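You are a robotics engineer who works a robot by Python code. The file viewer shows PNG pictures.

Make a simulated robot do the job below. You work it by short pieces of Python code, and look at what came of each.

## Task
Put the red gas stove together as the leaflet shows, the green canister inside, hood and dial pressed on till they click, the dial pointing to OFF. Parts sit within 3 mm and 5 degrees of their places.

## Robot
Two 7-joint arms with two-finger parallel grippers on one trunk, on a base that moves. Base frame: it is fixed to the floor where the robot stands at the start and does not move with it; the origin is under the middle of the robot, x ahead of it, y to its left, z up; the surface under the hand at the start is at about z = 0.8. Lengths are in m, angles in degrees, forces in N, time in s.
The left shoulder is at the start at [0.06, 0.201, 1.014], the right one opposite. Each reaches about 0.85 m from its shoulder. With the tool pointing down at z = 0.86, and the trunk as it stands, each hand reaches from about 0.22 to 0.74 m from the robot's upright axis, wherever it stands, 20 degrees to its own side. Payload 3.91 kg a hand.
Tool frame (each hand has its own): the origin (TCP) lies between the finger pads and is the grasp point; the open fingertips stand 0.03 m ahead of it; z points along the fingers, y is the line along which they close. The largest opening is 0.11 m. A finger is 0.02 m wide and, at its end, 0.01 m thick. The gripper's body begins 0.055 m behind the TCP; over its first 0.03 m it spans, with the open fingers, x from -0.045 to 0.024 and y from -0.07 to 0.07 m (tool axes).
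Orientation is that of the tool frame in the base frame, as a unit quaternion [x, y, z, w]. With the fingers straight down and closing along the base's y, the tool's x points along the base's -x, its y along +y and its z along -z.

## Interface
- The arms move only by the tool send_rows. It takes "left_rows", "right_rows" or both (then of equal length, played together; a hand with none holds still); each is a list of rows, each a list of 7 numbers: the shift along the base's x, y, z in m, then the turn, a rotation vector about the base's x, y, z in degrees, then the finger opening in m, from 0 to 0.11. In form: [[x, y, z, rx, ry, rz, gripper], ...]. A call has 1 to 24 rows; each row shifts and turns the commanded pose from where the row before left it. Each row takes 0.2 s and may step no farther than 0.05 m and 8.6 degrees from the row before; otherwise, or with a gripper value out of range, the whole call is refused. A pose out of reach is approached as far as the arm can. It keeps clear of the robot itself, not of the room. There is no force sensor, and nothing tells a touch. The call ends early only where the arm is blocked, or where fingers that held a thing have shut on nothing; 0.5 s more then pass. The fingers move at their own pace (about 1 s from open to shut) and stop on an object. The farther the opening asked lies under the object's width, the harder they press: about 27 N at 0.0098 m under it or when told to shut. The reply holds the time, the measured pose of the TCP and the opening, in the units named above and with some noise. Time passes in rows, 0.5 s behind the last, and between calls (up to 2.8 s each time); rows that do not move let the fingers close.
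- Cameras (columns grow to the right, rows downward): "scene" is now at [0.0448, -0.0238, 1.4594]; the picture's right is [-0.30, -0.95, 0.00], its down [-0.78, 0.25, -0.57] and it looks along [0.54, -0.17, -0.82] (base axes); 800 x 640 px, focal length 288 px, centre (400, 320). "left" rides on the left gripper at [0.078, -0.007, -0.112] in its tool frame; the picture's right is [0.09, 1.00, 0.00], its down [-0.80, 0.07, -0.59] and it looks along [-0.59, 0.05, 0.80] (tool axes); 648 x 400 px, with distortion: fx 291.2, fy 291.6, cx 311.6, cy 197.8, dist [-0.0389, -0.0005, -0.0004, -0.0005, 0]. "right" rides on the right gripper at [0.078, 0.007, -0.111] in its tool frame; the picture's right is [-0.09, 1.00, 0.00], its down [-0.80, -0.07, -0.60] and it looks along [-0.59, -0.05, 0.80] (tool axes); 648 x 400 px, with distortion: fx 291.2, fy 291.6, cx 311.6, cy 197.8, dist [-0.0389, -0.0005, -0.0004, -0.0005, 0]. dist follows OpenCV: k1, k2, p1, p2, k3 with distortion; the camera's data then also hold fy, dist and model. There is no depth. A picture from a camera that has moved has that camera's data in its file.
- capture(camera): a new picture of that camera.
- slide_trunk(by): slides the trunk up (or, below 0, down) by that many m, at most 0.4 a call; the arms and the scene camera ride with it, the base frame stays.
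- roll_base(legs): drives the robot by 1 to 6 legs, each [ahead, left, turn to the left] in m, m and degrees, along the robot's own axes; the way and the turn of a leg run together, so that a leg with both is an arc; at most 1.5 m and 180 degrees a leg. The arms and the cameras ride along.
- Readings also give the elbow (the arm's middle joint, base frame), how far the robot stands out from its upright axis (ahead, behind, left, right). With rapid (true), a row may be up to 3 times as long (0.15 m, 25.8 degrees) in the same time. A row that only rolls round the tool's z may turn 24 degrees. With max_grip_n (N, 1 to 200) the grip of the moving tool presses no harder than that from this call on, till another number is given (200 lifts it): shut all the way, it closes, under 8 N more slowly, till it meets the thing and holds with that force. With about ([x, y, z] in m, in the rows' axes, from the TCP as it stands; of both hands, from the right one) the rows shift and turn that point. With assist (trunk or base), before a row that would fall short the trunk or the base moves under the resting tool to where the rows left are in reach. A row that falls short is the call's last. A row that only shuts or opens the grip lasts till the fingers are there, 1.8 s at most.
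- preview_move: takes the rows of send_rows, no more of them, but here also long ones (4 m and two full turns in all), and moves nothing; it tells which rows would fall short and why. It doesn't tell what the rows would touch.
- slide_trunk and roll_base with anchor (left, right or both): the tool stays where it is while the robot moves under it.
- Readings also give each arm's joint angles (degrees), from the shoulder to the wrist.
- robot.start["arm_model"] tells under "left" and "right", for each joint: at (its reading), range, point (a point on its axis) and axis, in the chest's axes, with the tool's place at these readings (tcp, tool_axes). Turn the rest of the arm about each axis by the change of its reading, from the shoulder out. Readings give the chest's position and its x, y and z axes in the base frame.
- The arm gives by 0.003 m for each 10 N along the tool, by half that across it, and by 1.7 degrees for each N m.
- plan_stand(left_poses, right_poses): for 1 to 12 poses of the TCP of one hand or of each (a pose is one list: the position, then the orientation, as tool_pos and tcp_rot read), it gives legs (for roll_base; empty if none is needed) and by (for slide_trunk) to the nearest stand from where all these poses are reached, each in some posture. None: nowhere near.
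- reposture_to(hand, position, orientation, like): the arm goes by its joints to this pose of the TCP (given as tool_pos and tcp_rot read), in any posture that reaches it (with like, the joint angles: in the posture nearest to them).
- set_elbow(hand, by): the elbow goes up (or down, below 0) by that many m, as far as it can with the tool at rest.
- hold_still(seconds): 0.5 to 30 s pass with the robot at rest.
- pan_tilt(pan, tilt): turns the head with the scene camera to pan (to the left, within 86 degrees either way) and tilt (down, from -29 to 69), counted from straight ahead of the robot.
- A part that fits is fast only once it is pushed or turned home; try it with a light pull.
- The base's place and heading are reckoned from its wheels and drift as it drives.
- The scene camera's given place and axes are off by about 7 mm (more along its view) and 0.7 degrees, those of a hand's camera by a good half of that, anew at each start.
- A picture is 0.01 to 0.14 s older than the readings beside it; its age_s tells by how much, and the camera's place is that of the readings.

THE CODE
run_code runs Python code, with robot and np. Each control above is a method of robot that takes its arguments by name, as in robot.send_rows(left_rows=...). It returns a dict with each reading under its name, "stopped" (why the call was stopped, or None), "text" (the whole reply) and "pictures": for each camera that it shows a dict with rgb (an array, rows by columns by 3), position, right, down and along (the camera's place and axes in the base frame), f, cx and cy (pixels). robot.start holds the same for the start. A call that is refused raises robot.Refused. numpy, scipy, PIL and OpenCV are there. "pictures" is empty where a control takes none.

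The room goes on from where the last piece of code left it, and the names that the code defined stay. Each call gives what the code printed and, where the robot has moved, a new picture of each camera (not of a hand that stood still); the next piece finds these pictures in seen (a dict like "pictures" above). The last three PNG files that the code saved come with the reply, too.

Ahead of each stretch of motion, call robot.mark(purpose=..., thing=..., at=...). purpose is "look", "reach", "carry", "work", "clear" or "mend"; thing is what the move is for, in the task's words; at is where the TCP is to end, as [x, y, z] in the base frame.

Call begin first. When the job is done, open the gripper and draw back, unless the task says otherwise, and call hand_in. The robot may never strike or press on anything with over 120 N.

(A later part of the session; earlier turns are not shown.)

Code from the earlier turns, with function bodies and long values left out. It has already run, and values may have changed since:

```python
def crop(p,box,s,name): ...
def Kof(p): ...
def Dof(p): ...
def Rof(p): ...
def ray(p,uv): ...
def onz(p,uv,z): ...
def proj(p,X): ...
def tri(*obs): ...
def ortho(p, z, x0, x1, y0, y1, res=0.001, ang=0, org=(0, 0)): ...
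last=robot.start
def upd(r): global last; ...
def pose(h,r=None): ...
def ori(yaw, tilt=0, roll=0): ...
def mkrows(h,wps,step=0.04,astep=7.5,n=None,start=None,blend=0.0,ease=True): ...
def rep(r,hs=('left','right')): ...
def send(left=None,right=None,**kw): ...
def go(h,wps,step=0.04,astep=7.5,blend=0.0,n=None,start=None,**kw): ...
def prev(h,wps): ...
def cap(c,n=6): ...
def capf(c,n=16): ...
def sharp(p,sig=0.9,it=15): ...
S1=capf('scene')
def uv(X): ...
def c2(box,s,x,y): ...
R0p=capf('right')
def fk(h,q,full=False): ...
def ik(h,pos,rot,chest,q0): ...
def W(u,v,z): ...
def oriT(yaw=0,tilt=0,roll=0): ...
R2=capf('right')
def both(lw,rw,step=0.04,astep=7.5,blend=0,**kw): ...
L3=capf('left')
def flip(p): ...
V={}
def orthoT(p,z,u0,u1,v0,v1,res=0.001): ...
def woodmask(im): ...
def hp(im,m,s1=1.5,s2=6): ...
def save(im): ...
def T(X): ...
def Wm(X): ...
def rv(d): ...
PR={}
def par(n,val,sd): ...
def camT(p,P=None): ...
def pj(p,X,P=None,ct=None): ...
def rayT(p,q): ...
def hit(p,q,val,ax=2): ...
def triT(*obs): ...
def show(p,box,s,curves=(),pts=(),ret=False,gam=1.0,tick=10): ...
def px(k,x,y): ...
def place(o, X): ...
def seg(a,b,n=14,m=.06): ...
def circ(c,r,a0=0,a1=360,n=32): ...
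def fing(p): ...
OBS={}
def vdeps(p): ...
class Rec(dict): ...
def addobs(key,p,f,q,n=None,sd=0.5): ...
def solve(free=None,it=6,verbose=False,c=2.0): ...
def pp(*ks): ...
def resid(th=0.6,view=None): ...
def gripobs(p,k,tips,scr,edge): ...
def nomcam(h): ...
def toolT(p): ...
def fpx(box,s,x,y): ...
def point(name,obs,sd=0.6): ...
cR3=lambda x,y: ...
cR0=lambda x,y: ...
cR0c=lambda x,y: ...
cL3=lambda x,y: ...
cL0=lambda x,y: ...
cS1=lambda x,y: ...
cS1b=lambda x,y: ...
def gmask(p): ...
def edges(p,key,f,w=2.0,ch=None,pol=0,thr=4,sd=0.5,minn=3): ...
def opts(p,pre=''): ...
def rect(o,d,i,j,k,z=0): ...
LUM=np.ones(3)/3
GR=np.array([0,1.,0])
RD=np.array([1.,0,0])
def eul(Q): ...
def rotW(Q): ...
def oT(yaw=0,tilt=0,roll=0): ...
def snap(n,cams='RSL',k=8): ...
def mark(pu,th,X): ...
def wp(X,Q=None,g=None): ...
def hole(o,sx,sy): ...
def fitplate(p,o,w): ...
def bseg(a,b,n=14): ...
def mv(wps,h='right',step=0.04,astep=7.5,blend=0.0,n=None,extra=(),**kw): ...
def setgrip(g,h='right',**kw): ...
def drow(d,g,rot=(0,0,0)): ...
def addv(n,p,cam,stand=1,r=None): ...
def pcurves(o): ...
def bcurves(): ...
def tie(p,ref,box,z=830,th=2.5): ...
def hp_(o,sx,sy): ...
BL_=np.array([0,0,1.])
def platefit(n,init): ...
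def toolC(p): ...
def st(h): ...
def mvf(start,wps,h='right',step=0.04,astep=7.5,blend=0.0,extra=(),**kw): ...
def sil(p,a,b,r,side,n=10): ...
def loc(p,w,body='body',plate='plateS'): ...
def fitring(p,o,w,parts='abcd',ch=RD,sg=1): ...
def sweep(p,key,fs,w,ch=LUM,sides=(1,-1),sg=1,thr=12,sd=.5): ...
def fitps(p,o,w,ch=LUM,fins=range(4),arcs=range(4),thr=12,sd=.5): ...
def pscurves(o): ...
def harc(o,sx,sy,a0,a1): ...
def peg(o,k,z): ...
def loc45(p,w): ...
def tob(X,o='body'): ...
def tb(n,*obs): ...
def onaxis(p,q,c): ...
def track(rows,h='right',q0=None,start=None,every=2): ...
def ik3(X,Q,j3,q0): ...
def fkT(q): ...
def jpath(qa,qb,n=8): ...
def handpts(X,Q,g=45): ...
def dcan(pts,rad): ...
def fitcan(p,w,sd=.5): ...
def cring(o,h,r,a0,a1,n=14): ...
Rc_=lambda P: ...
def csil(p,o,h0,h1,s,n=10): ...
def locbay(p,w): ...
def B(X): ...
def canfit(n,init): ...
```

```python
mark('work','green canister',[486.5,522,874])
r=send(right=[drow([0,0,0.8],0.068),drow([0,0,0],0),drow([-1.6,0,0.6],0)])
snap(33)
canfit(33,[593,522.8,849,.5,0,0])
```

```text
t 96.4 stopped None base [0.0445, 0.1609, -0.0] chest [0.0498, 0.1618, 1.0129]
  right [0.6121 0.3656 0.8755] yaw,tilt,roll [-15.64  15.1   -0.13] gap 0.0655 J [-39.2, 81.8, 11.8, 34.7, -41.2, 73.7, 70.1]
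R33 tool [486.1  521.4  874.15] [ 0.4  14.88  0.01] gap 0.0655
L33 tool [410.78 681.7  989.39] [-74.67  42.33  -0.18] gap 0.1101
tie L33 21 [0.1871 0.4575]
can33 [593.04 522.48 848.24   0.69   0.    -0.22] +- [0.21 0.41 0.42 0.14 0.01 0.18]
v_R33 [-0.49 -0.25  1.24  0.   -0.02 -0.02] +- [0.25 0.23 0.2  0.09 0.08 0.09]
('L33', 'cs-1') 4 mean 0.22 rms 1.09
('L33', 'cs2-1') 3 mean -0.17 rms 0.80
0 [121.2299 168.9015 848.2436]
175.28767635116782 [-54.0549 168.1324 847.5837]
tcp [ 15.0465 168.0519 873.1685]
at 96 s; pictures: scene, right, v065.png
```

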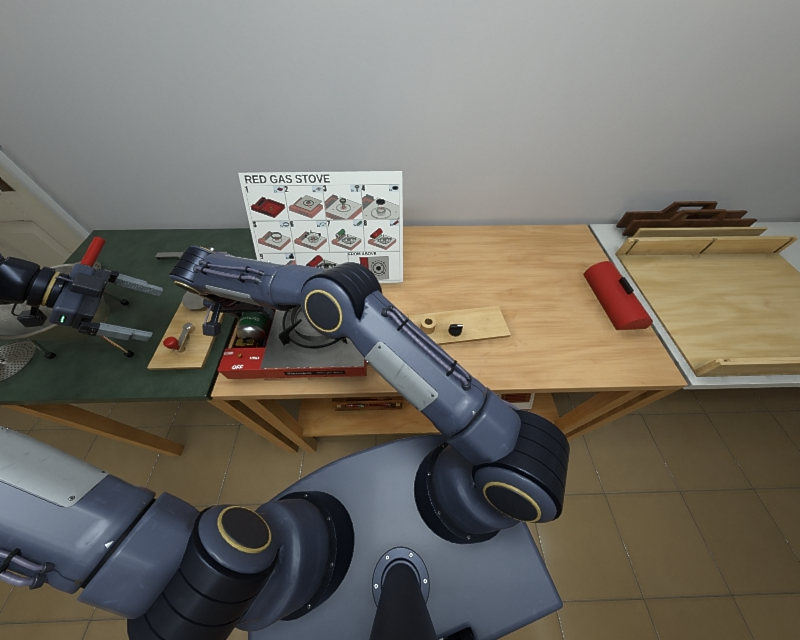

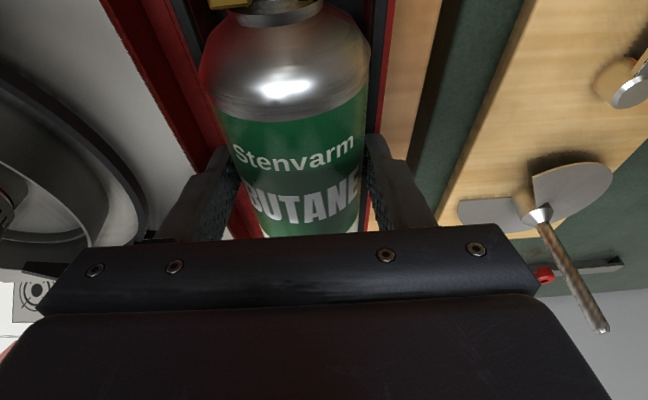

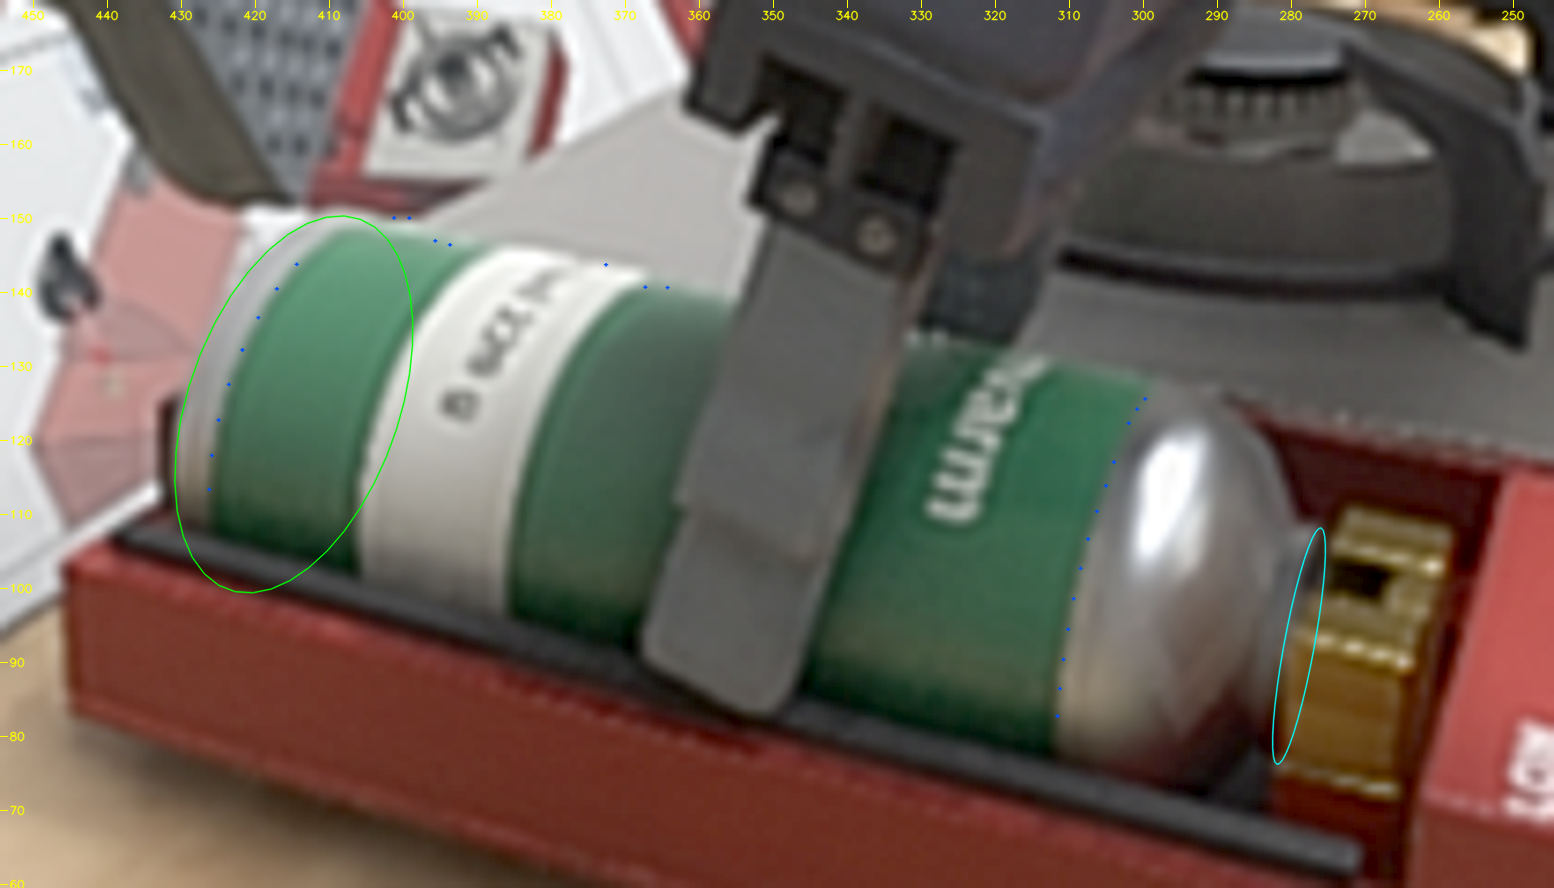

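```python
print('FL',triT(px(56,413,800),cS1b(745,600),cR0c(943,905),(R23,(105,43))))
print('BL',triT(px(56,81,243),cS1b(568,210),cR0c(793,290),(R23,(43,228))))
print('FR',hit(*px(56,711,786),800),hit(*cS1b(965,592),800))
print('tab BLb',triT(px(56,436,308),cS1b(779,252),cR0c(1059,433)))
print('tab FLb',triT(px(56,527,443),cS1b(828,348),cR0c(1118,592)))
print('tab FRt',triT(px(56,586,405),cS1b(863,318),cR0c(1172,577)))
print('tab BRt',triT(px(56,490,271),cS1b(814,230),cR0c(1115,413)))
show(R23,(0,0,130,260),5,gam=.8)
```

```text
FL (array([ 465.7, -435.2,  802.9]), [array([-0.2,  0.6]), array([-0.4,  0.6]), array([ 0.3, -0.7]), array([-0.5,  0.4])])
BL (array([ 672.8, -425. ,  802.7]), [array([0. , 0.7]), array([-0.1,  0.5]), array([0.2, 0.3]), array([-0.2,  0.1])])
FR [ 472.7867 -523.7021  800.    ] [ 472.0046 -526.2059  800.    ]
tab BLb (array([ 596.3, -466.5,  858.6]), [array([-0.1, -0.1]), array([-0.5,  0.3]), array([-0.3,  0.1])])
tab FLb (array([ 547.1, -470.5,  857.9]), [array([ 0.3, -0. ]), array([-0.1,  0.2]), array([0.1, 0.1])])
tab FRt (array([ 545.8, -473.7,  875.6]), [array([ 0.1, -0.2]), array([-0.5,  0.5]), array([-0.2,  0.1])])
tab BRt (array([ 601.3, -479. ,  867.1]), [array([0. , 0.2]), array([-0.3, -0. ]), array([-0.2,  0.1])])
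at 96 s; pictures: v066.png
```

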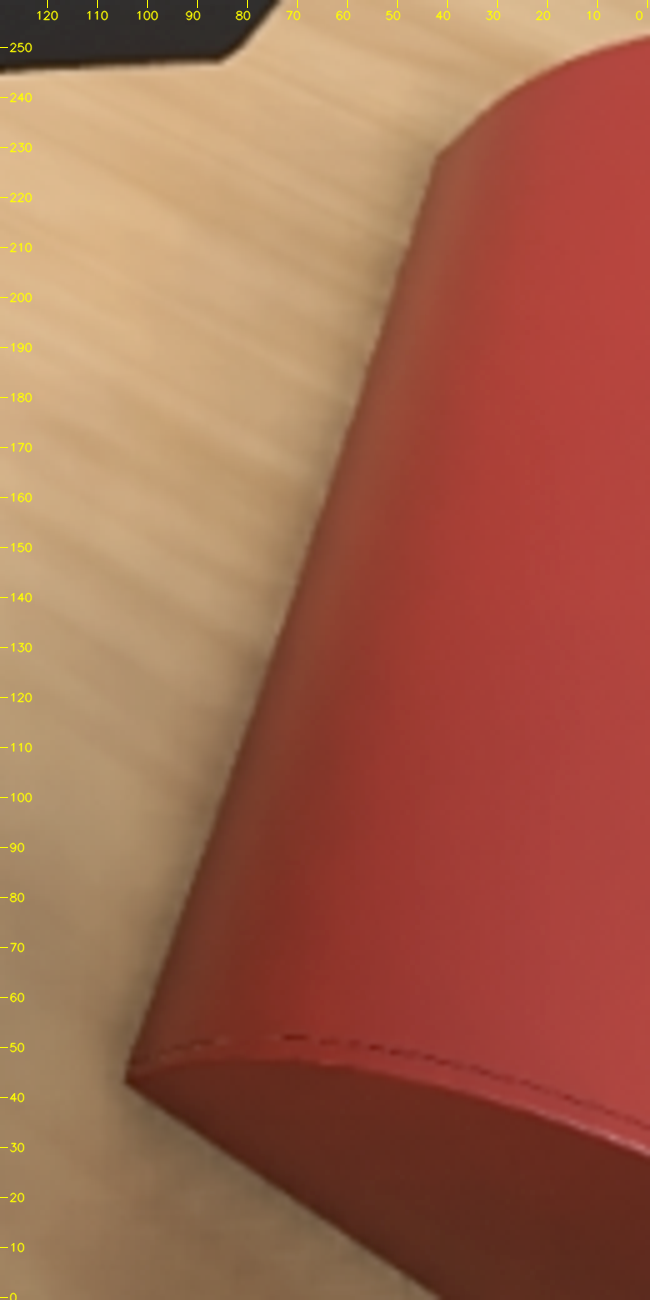

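```python
mark('clear','green canister',[480,522,935])
r=send(right=[drow([0,0,0],0.073)])
cs=(np.array([486.7,520.3,875]),oT(0.4,15))
w=[wp([483,520.3,925]),wp([478,470,955],None,0.05),wp([520,200,960],None,0.032),wp([555,-200,955]),wp([566,-470,940],oT(2.8,16)),wp([567,-475,915])]
prev('right',w)
mark('reach','hood',[568,-475,891])
r=mvf(cs,w,step=0.048,blend=.4)
snap(34)
show(R34,(190,0,420,240),5,gam=.8)
show(sharp(L34,.9,10),(215,30,465,200),6.2,gam=.8)
```

```text
t 97.2 stopped None base [0.0444, 0.1609, -0.0] chest [0.0497, 0.1618, 1.0128]
  right [0.6112 0.3665 0.8748] yaw,tilt,roll [-15.62  15.    -0.26] gap 0.0733 J [-39.4, 81.8, 11.8, 34.7, -41.1, 73.8, 70.2]
every row is in reach
t 103.0 stopped None base [0.0445, 0.1609, -0.0] chest [0.0481, 0.158, 1.0143]
  right [ 0.4132 -0.6107  0.9142] yaw,tilt,roll [-12.97  15.98  -0.15] gap 0.0316 J [64.8, 45.1, 5.7, 37.0, -1.2, 69.8, -51.5]
R34 tool [ 565.27 -473.45  913.71] [ 3.11 15.99 -0.27] gap 0.0316
L34 tool [410.55 678.31 989.47] [-74.96  42.1    0.02] gap 0.1101
at 103 s; pictures: scene, right, v067.png, v068.png
```

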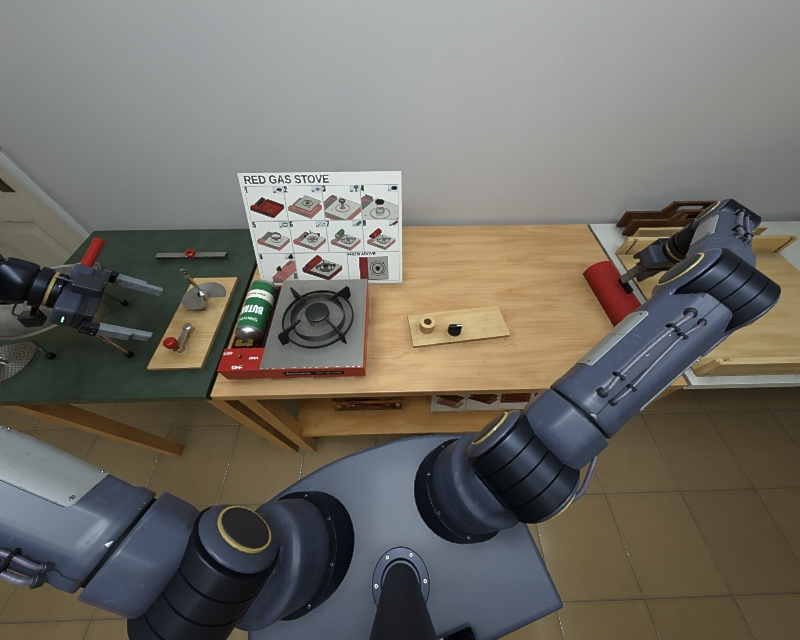

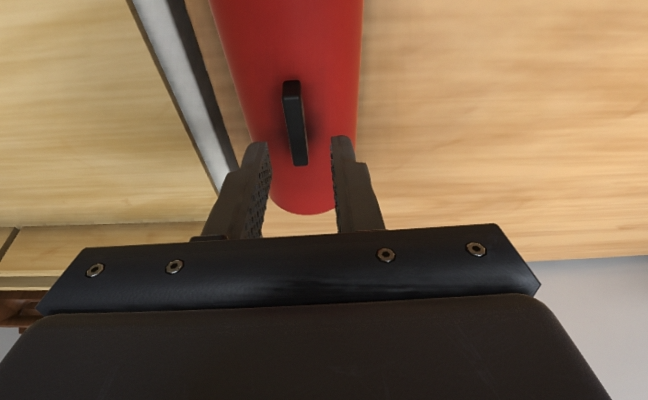

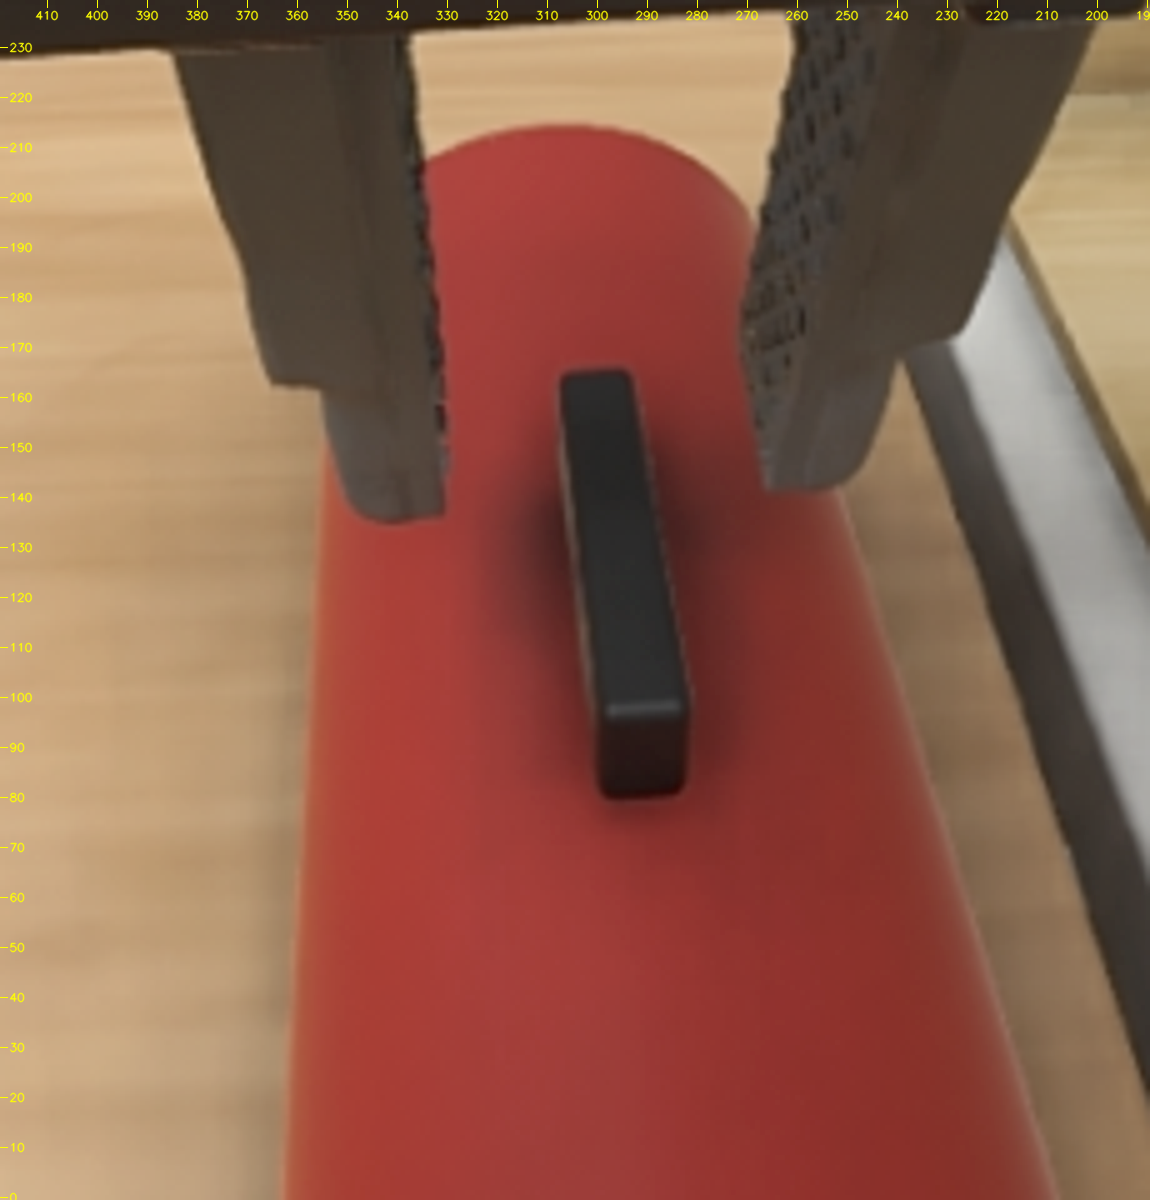

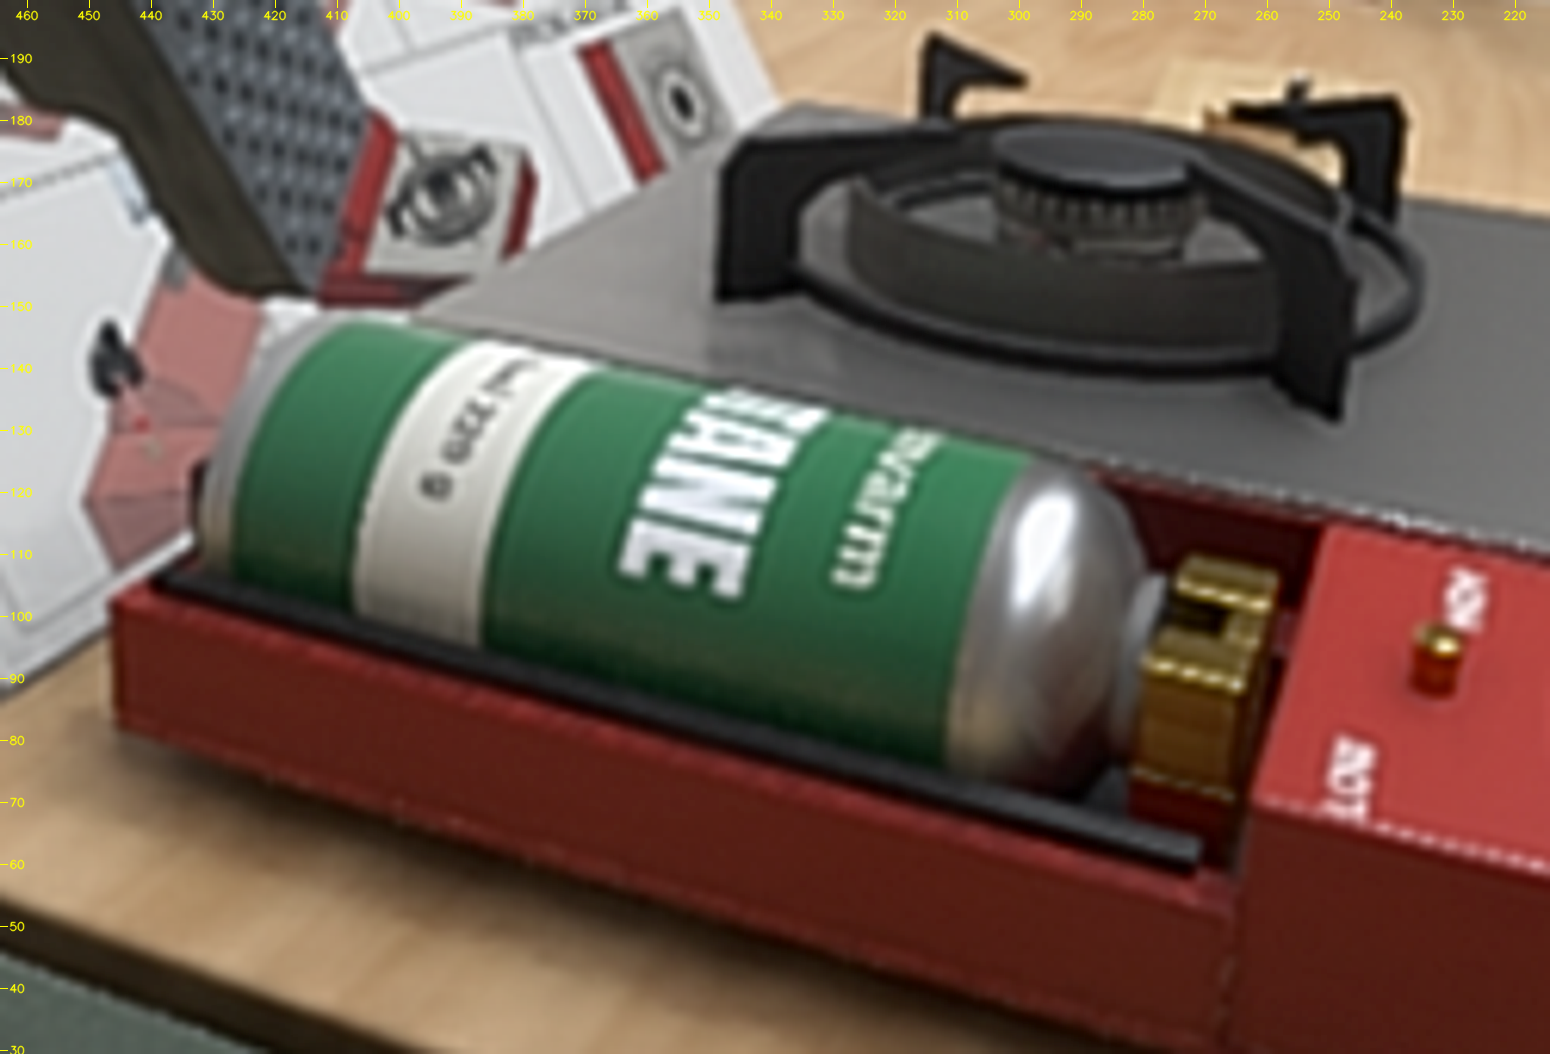

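```python
par('hood',[572,-474.5,800.3,2.8],[10,10,.7,3]);par('hoodD',[104.5,43.5,57,8],[4,3,5,8]);par('tabD',[25,4.7,70,0],[3,1,5,2])
def prof(P,t):
    L,Wd,H,h0=P['hoodD'];t=np.radians(t);return Wd*np.cos(t),h0+(H-h0)*np.sin(t)
def arch(o,e,a0,a1,n=16):
    def f(P): y,z=prof(P,np.linspace(a0,a1,n));return place(P[o],np.stack([e*P['hoodD'][0]+0*y,y,z],-1))
    return f
def hline(o,a,b,n=14): return lambda P:place(P[o],seg(a(P['hoodD']),b(P['hoodD']),n))
def hsweep(o,x0=-95,x1=95):
    def f(P):
        y,z=prof(P,np.arange(0,181,4));y=np.r_[y,y[0],y[-1]];z=np.r_[z,0,0];x=np.linspace(x0,x1,14)
        X=np.stack(np.broadcast_arrays(x[None],y[:,None],z[:,None]),-1);return place(P[o],X.reshape(-1,3)).reshape(X.shape)
    return f
def tabfit(p,o,w):
    def ts(P): l,t,H,x=P['tabD'];return np.array([place(P[o],seg((x-l+3,y,z),(x+l-3,y,z),10)) for y in(t,-t) for z in(H-.7,P['hoodD'][2])])
    def te(P): l,t,H,x=P['tabD'];return np.array([place(P[o],seg((x+e*l,-2.5,z),(x+e*l,2.5,z),4)) for e in(1,-1) for z in(H-.7,P['hoodD'][2])])
    sweep(p,'tabS',ts,w,RD,thr=5);sweep(p,'tabE',te,w,RD,thr=5)
o='hood'
for w in(6,4,2,1.5):
    for p in(R23,R0p,R2,S26,S1):
        ww=min(w,3)
        edges(p,'hBL',hline(o,lambda D:(D[0],D[1],0),lambda D:(-D[0],D[1],0)),ww,GR,1)
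        if p is not R2:
            edges(p,'hBF',hline(o,lambda D:(-D[0],D[1],0),lambda D:(-D[0],-D[1],0),10),ww,GR,1,thr=8)
            if p is not R0p: edges(p,'hAF',arch(o,-1,30,130),ww,RD,thr=6)
        edges(p,'hAB',arch(o,1,5,85),ww,GR,thr=8)
        if p['name'] in('R0','S26','S1'): tabfit(p,o,min(w,2))
    edges(R34,'hAB',arch(o,1,50,130),w,GR,thr=8);sweep(R34,'hS',hsweep(o),w,GR,thr=5);tabfit(R34,o,w)
    solve([o,'hoodD','tabD','v_R34'],it=4)
pp(o,'hoodD','tabD','v_R34');resid(.55,['R34','R23','R0','S26']);print(toolC(R34)[0],eul(toolC(R34)[1]))
def hcurves(o):
    D=PR['hoodD'];return [arch(o,1,0,180,40)(PR),arch(o,-1,0,180,40)(PR),place(PR[o],np.array([[1,1,0],[1,-1,0],[-1,-1,0],[-1,1,0],[1,1,0]])*[D[0],D[1],0])]
show(R34,(190,0,420,240),4,hcurves(o),opts(R34),gam=.8)
show(R0p,(15,20,140,190),6,hcurves(o),opts(R0p),gam=.8)
```

```text
hood [ 573.65 -473.66  801.02    2.71] +- [0.21 0.2  0.32 0.07]
hoodD [105.3   43.03  53.69   6.25] +- [0.13 0.2  0.31 0.99]
tabD [25.32  4.14 69.77  0.06] +- [0.24 0.09 0.41 0.26]
v_R34 [ 1.81  1.04  0.06 -0.06  0.11 -0.02] +- [0.31 0.35 0.53 0.08 0.08 0.08]
('R0', 'bo2') 11 mean -0.21 rms 0.57
[ 566.1178 -471.4206  914.6425] [ 3.19 16.06 -0.22]
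at 103 s; pictures: v069.png, v070.png
```

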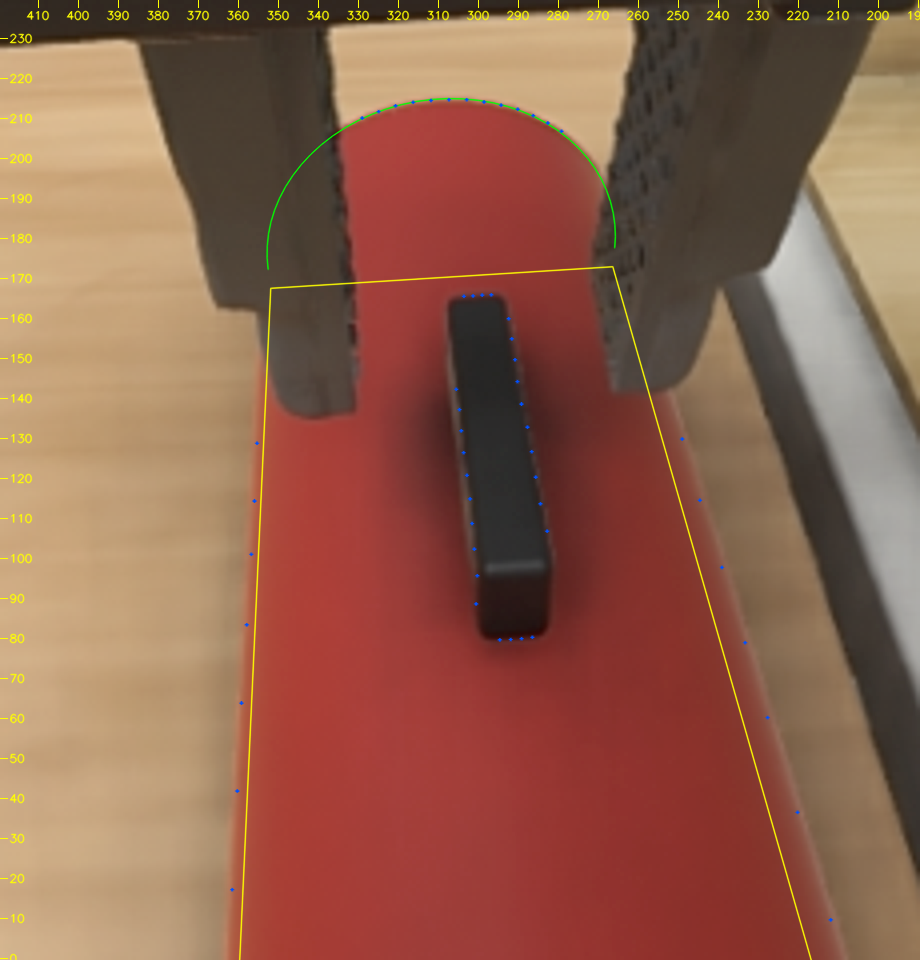

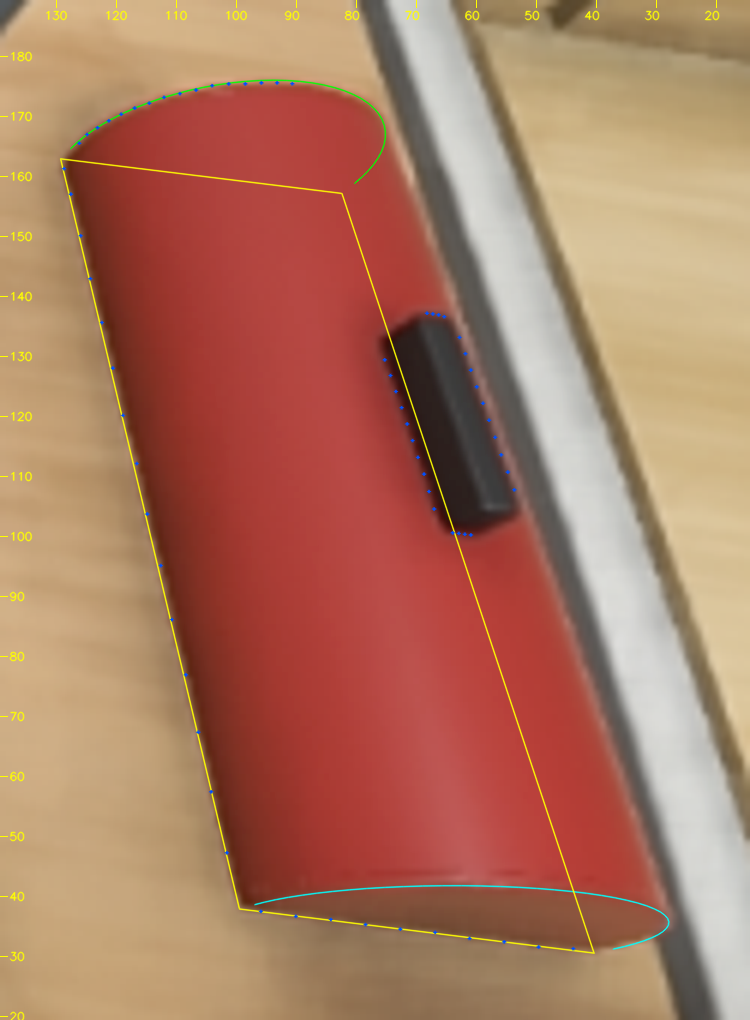

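```python
g0=np.array([571.4,-473.8,887.3]);Qh=oT(2.7,16)
hp0=B([29.2,169,836.7])[0]+[-2.25,0,86.3];print(hp0)
w1=[wp(g0+[-1,0,14],Qh,0.028),wp(g0)]
w2=[wp(g0+[-3,5,45]),wp([540,-200,975]),wp([500,180,1003],oT(0.43,16)),wp([490,474,1001]),wp([hp0[0]-1,hp0[1]-2,972]),wp(hp0+[0,-2,29])]
t=prev('right',w1+w2)
if 'every row' in t:
    mark('reach','hood',g0)
    r=mv(w1,step=0.014,extra=[drow([0,0,0],0)])
    snap(35,'R')
    if 0.006<last['right_finger_gap']<0.011:
        mark('carry','hood',hp0)
        r=mvf((g0,Qh),w2,step=0.045,blend=.3)
        snap(36)
        show(sharp(L36,.9,10),(215,30,465,200),6.2,gam=.7)
```

```text
[498.7579 521.878  923.    ]
every row is in reach
t 104.9 stopped None base [0.0445, 0.1609, -0.0] chest [0.0482, 0.158, 1.0143]
  right [ 0.4157 -0.6148  0.8869] yaw,tilt,roll [-13.73  15.95   0.3 ] gap 0.0096 J [65.0, 48.4, 5.7, 35.4, -0.9, 68.5, -51.4]
R35 tool [ 570.69 -474.78  887.09] [ 2.42 15.85  0.36] gap 0.0096
t 111.6 stopped None base [0.0445, 0.1609, -0.0] chest [0.05, 0.1613, 1.0135]
  right [0.623  0.3588 0.9512] yaw,tilt,roll [-16.15  15.88   0.16] gap 0.0095 J [-39.3, 79.0, 18.8, 27.2, -46.9, 83.6, 66.5]
R36 tool [498.29 516.97 950.07] [-0.04 15.94  0.2 ] gap 0.0095
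L36 tool [411.75 680.87 989.42] [-74.78  42.26  -0.15] gap 0.1101
at 112 s; pictures: scene, right, v071.png
```

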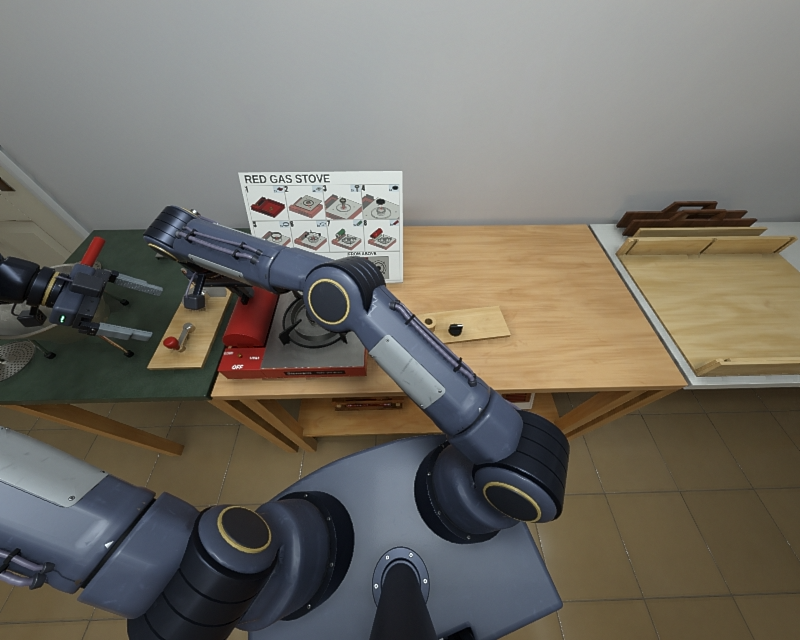

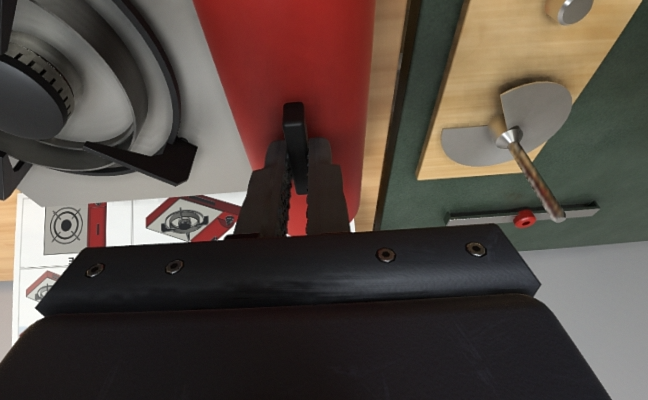

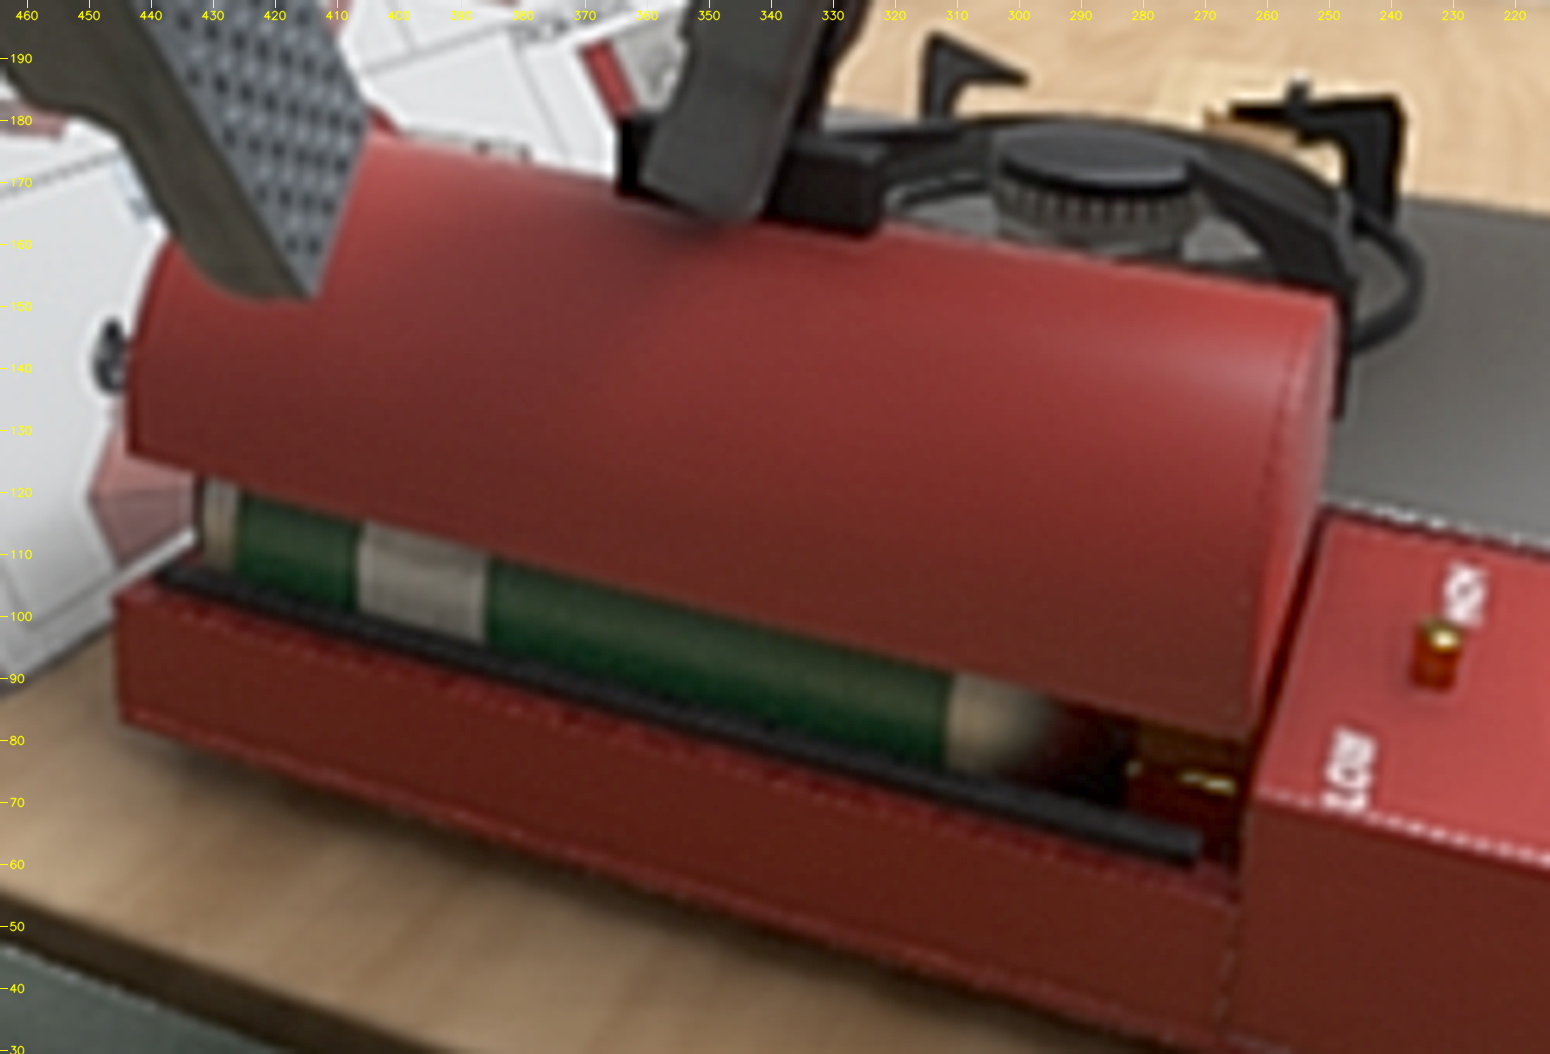

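```python
tie(L27,L4,(190,5,500,150));tie(L34,L27,(190,5,520,200));tie(L36,L34,(190,5,520,200));tie(S34,S27,(140,170,700,400));tie(S36,S34,(140,170,700,400))
par('psS',[473.9,353.8,859.9,45.6],5)
for w in(2,1.5):
    fitps(L27,'psS',w,RD,fins=(0,2,3),arcs=(),sd=.8);fitps(S27,'psS',w,BL_,sd=.8);solve(['psS','v_L27','v_L34','v_L36','v_S34','v_S36'],it=4)
pp('psS')
par('tabL',[590,0],[20,1])
def tedge(p,w,u0=430,u1=620): edges(p,'tE',lambda P:seg((u1,P['tabL'][0]+(u1-500)*np.radians(P['tabL'][1]),800.3),(u0,P['tabL'][0]+(u0-500)*np.radians(P['tabL'][1]),800.3),12,0),w,RD,-1,thr=15)
PR['tabL'][0]=hit(R36,(391,130),800.3)[1];print(PR['tabL'])
def hoodfit(n,init,sh=True):
    Ln,Rn,Sn=V['L%d'%n],V['R%d'%n],V['S%d'%n];o='hood%d'%n;par(o,init,[8,8,8,3,2,3])
    if n!=36: tie(Ln,L34,(190,5,520,200));tie(Sn,S34,(140,170,700,400))
    for w in(5,3,2,1.5):
        sweep(Rn,'hS',hsweep(o,-85,40),w,GR,thr=5);tabfit(Rn,o,w);OBS.pop((Rn['name'],'tabE1'),None) if False else None
        fitps(Rn,'psS',w,BL_,fins=(0,),arcs=(0,),thr=8)
        edges(Rn,'capB',lambda P:place(P['capS'],circ([0,0,P['capH'][0]],P['capD'][0],70,180,12)),w,LUM,1)
        edges(Rn,'pl1',rect('plateS','plateD',0,1,1),min(w,3),BL_,1,thr=20);tedge(Rn,w)
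        edges(Ln,'hBL',hline(o,lambda D:(D[0],D[1],0),lambda D:(-D[0],D[1],0),24),min(w,3),GR if init[2]>845 else RD,1 if init[2]>845 else -1,thr=3)
        edges(Ln,'hAB',arch(o,1,0,45,10),min(w,3),BL_,thr=8)
        edges(Ln,'hAF',arch(o,-1,100,150,10),min(w,3),np.array([1.,-1,0]),thr=6)
        sweep(Ln,'hT',hsweep(o,-100,-32),min(w,3),np.array([-1.,1,0]),sides=(-1,),thr=8);sweep(Ln,'hT2',hsweep(o,32,100),min(w,3),np.array([-1.,1,0]),sides=(-1,),thr=8)
        sweep(Sn,'hS',hsweep(o,-100,40),min(w,2),GR,thr=10,sd=.6)
        if n==36:
            for p in(L3,R29,R31,R32):tedge(p,w)
        solve([o,'v_R%d'%n,'v_L%d'%n,'v_S%d'%n]+(['tabL'] if n==36 else []),it=4)
    pp(o,'v_R%d'%n);resid(.5,['R%d'%n,'L%d'%n,'S%d'%n]);print('centre',tob(PR[o][:3]),'tcp',tob(toolC(Rn)[0]),eul(toolC(Rn)[1]))
    if sh: show(sharp(Ln,.9,10),(235,40,455,185),7,hcurves(o),opts(Ln),gam=.6)
hoodfit(36,[500.5,518,864,0.1,0,0]);pp('tabL')
show(R36,(0,0,430,240),3.6,[],opts(R36),gam=.8)
```

```text
tie L27 42 [ 0.4172 -0.5863]
tie L34 107 [-0.0772  0.0178]
tie L36 23 [0.1752 0.9514]
tie S34 174 [-0.0636  0.0828]
tie S36 37 [ 0.8095 -0.2086]
psS [473.78 354.12 859.92  45.73] +- [0.26 0.24 0.29 0.18]
[601.4745   0.    ]
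hood36 [501.48 516.66 862.19   1.53  -0.78  -0.94] +- [0.23 0.16 0.26 0.18 0.19 0.15]
v_R36 [-0.11 -1.23  0.24  0.04  0.08 -0.23] +- [0.29 0.25 0.26 0.06 0.07 0.06]
('R36', 'hS1') 8 mean -0.40 rms 0.74
('R36', 'hS-1') 5 mean 0.67 rms 0.88
('R36', 'tabS-1') 4 mean 0.19 rms 0.81
('L36', 'hAF') 9 mean -0.15 rms 0.60
('S36', 'hS1') 7 mean -1.08 rms 1.10
('S36', 'hS-1') 10 mean 0.26 rms 0.59
centre [ 29.6289 163.7788 862.1917] tcp [ 25.8509 164.2711 948.8892] [ 0.21 15.89  0.07]
tabL [596.63   0.72] +- [0.08 0.11]
at 112 s; pictures: v072.png, v073.png
```

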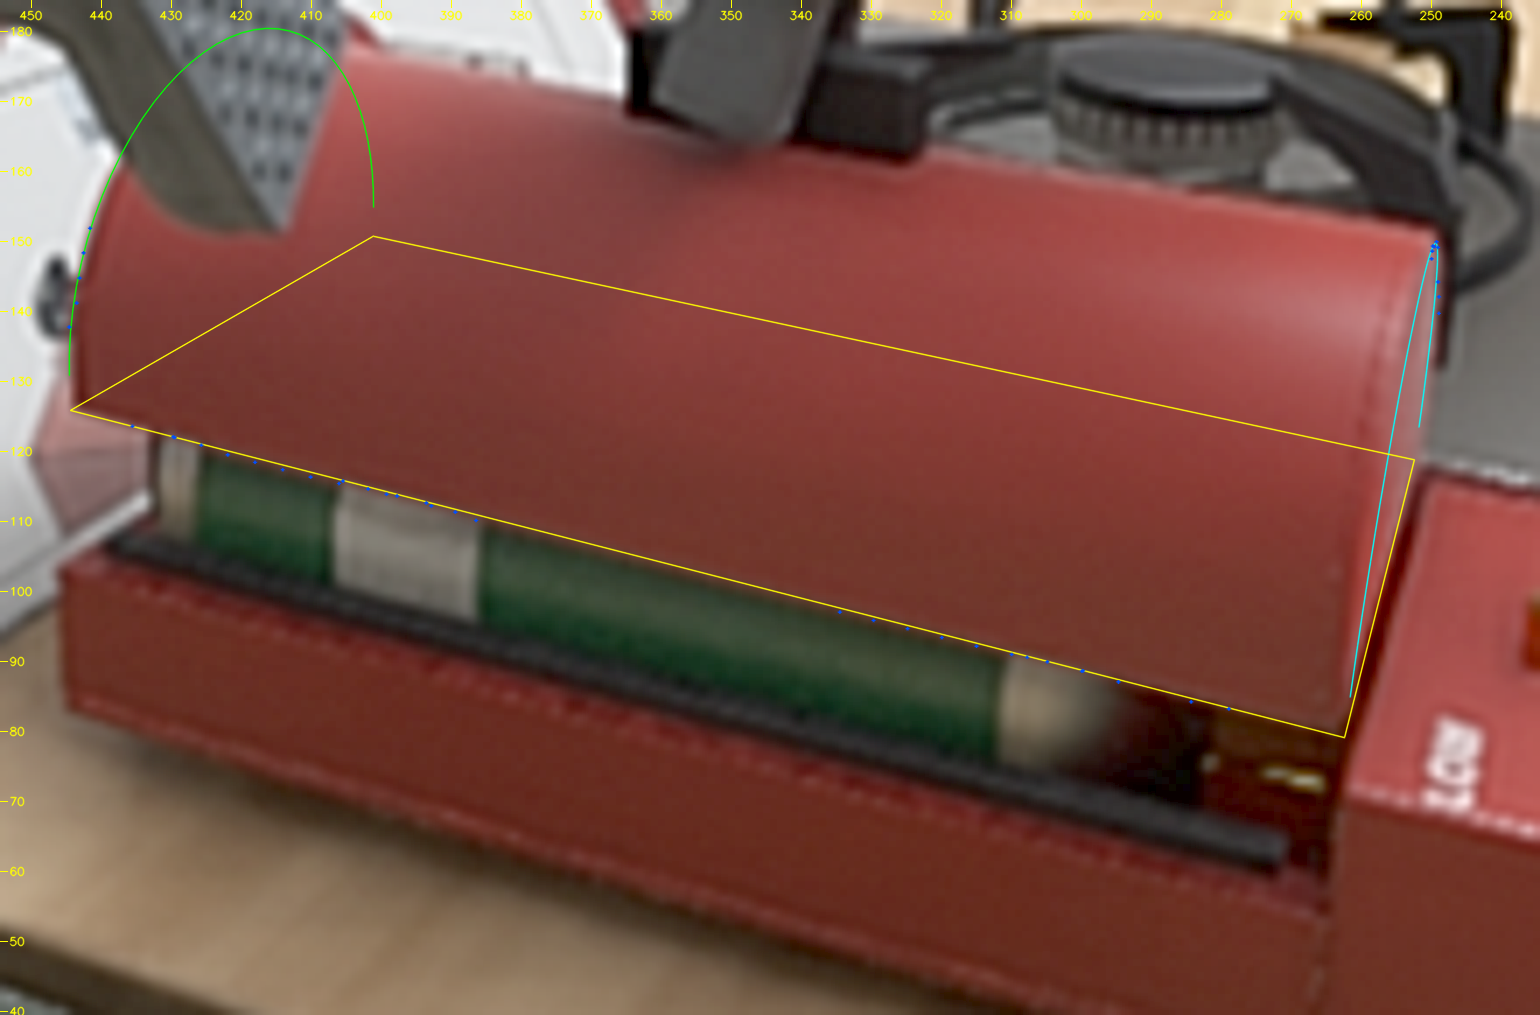

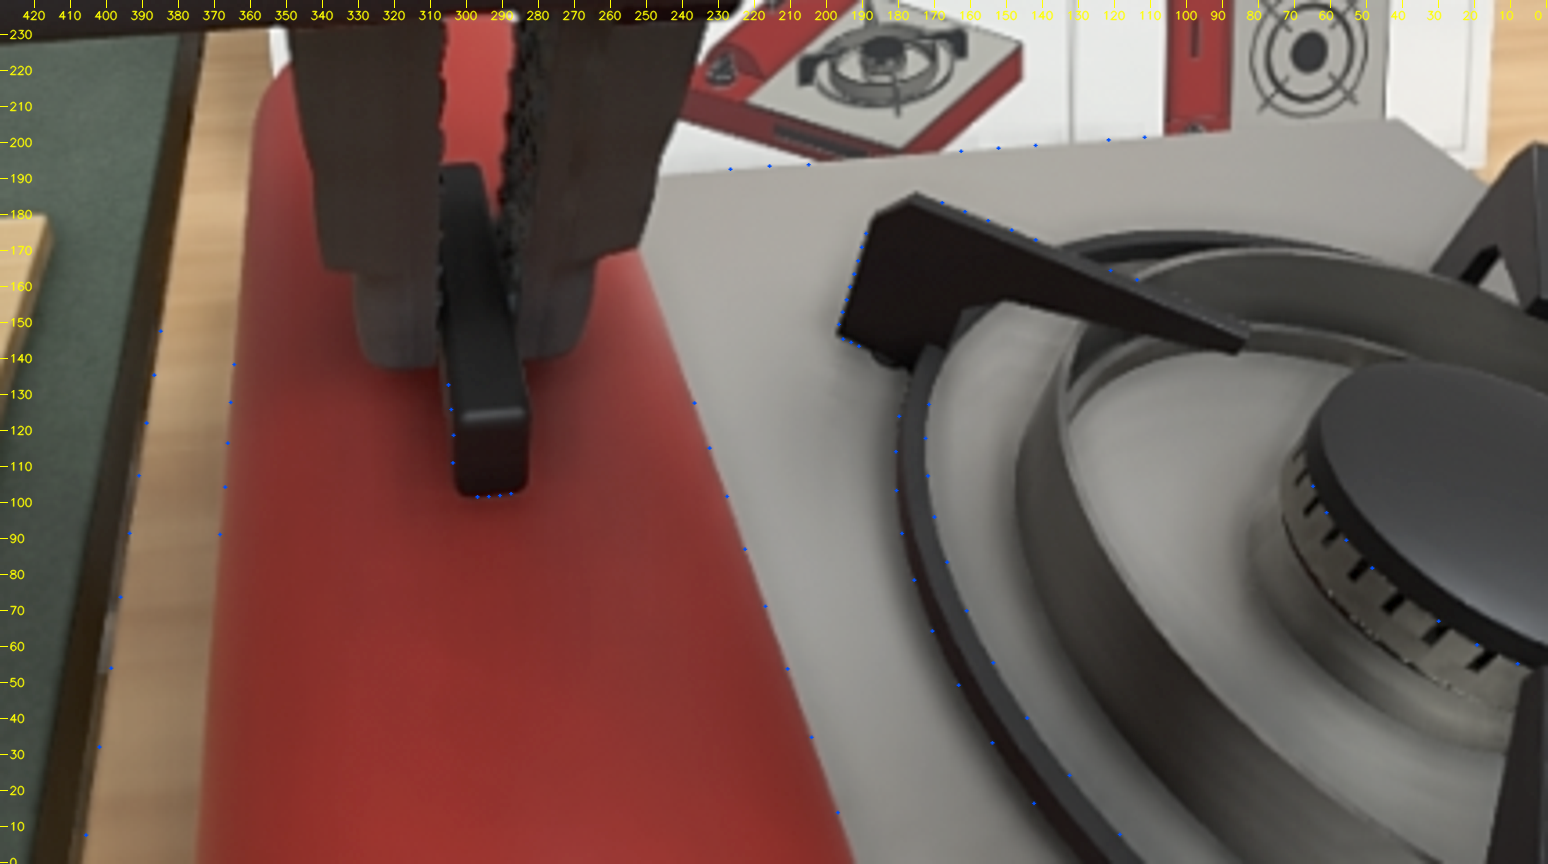

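```python
def toolP(p,P):
    t,Rm=camT(p,P);m=P['m_'+p['cam']];Rn=Rm@rv(m[3:]).T;tn=t-Rn@m[:3];tc,Rc=nomcam(p['cam']);Q=Rn@Rc.T;return tn-Q@tc,Q
def pinch(p,o,pts,sd=.25):
    def res(P): t,Q=toolP(p,P);return (place(P[o],pts)-t)@Q[:,1]/sd
    OBS[(p['name'],'pinch')]=dict(res=res,deps=vdeps(p)+[o],q=[],sd=sd)
RGd=np.array([-1.,1,0])
def hoodfit(n,init,sh=True,pin=True):
    Ln,Rn,Sn=V['L%d'%n],V['R%d'%n],V['S%d'%n];o='hood%d'%n;par(o,init,[8,8,8,3,2,3])
    tie(Ln,L34,(190,5,520,200));tie(Sn,S34,(140,170,700,400))
    if pin: pinch(Rn,o,np.array([[-60,0,62],[60,0,62],[0,0,0.]]))
    for w in(5,3,2,1.5):
        sweep(Rn,'hS',hsweep(o,-85,30),w,RGd,thr=4);tabfit(Rn,o,w)
        if pin:OBS.pop((Rn['name'],'tabS1'),None);OBS.pop((Rn['name'],'tabS-1'),None)
        fitps(Rn,'psS',w,BL_,fins=(0,),arcs=(0,),thr=8)
        edges(Rn,'capB',lambda P:place(P['capS'],circ([0,0,P['capH'][0]],P['capD'][0],70,180,12)),w,LUM,1)
        edges(Rn,'pl1',rect('plateS','plateD',0,1,1),min(w,3),BL_,1,thr=20);tedge(Rn,w)
        edges(Ln,'hBL',hline(o,lambda D:(D[0],D[1],0),lambda D:(-D[0],D[1],0),24),min(w,3),RGd if init[2]>845 else RD,1 if init[2]>845 else -1,thr=3)
        edges(Ln,'hAB',arch(o,1,0,45,10),min(w,3),BL_,thr=8)
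        edges(Ln,'hAF',arch(o,-1,115,175,10),min(w,3),RGd,thr=6)
        for j,(a,b) in enumerate(((-100,-32),(32,100))):
            X=hsweep(o,a,b)(PR);k=np.argmax([pj(Ln,x)[:,1].mean()-.15*pj(Ln,x)[:,0].mean() for x in X]);edges(Ln,'hT%d'%j,lambda P,k=k,a=a,b=b:hsweep(o,a,b)(P)[k],min(w,3),RGd,thr=8)
        sweep(Sn,'hS',hsweep(o,-100,-20),min(w,2),RGd,thr=10,sd=.6)
        solve([o,'v_R%d'%n,'v_L%d'%n,'v_S%d'%n],it=4)
    pp(o,'v_R%d'%n);resid(.5,['R%d'%n,'L%d'%n,'S%d'%n]);print('centre',tob(PR[o][:3]),'tcp',tob(toolC(Rn)[0]),eul(toolC(Rn)[1]))
    if sh: show(sharp(Ln,.9,10),(235,40,455,185),7,hcurves(o),opts(Ln),gam=.6)
hoodfit(36,[500.5,517,863,0.2,0,0])
show(S36,(205,280,305,385),11,hcurves('hood36')+[B([[-77.5,212,856.75],[-77.5,117,856.75],[-135,117,856.75],[-135,212,856.75],[-77.5,212,856.75]])],opts(S36),gam=.7)
```

```text
tie L36 23 [0.1752 0.9514]
tie S36 37 [ 0.8095 -0.2086]
hood36 [500.6  516.99 863.03   0.39  -0.59  -0.15] +- [0.2  0.14 0.24 0.15 0.19 0.13]
v_R36 [ 0.2  -0.93  0.72  0.06 -0.02 -0.16] +- [0.29 0.25 0.23 0.07 0.06 0.06]
('R36', 'hS1') 10 mean -1.05 rms 1.08
('R36', 'hS-1') 9 mean 0.64 rms 0.70
('R36', 'capB') 6 mean -0.48 rms 0.50
('L36', 'hAF') 10 mean -0.38 rms 0.64
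centre [ 28.7518 164.1196 863.0286] tcp [ 26.3795 164.2897 948.7997] [ 0.09 15.87  0.06]
at 112 s; pictures: v074.png, v075.png
```

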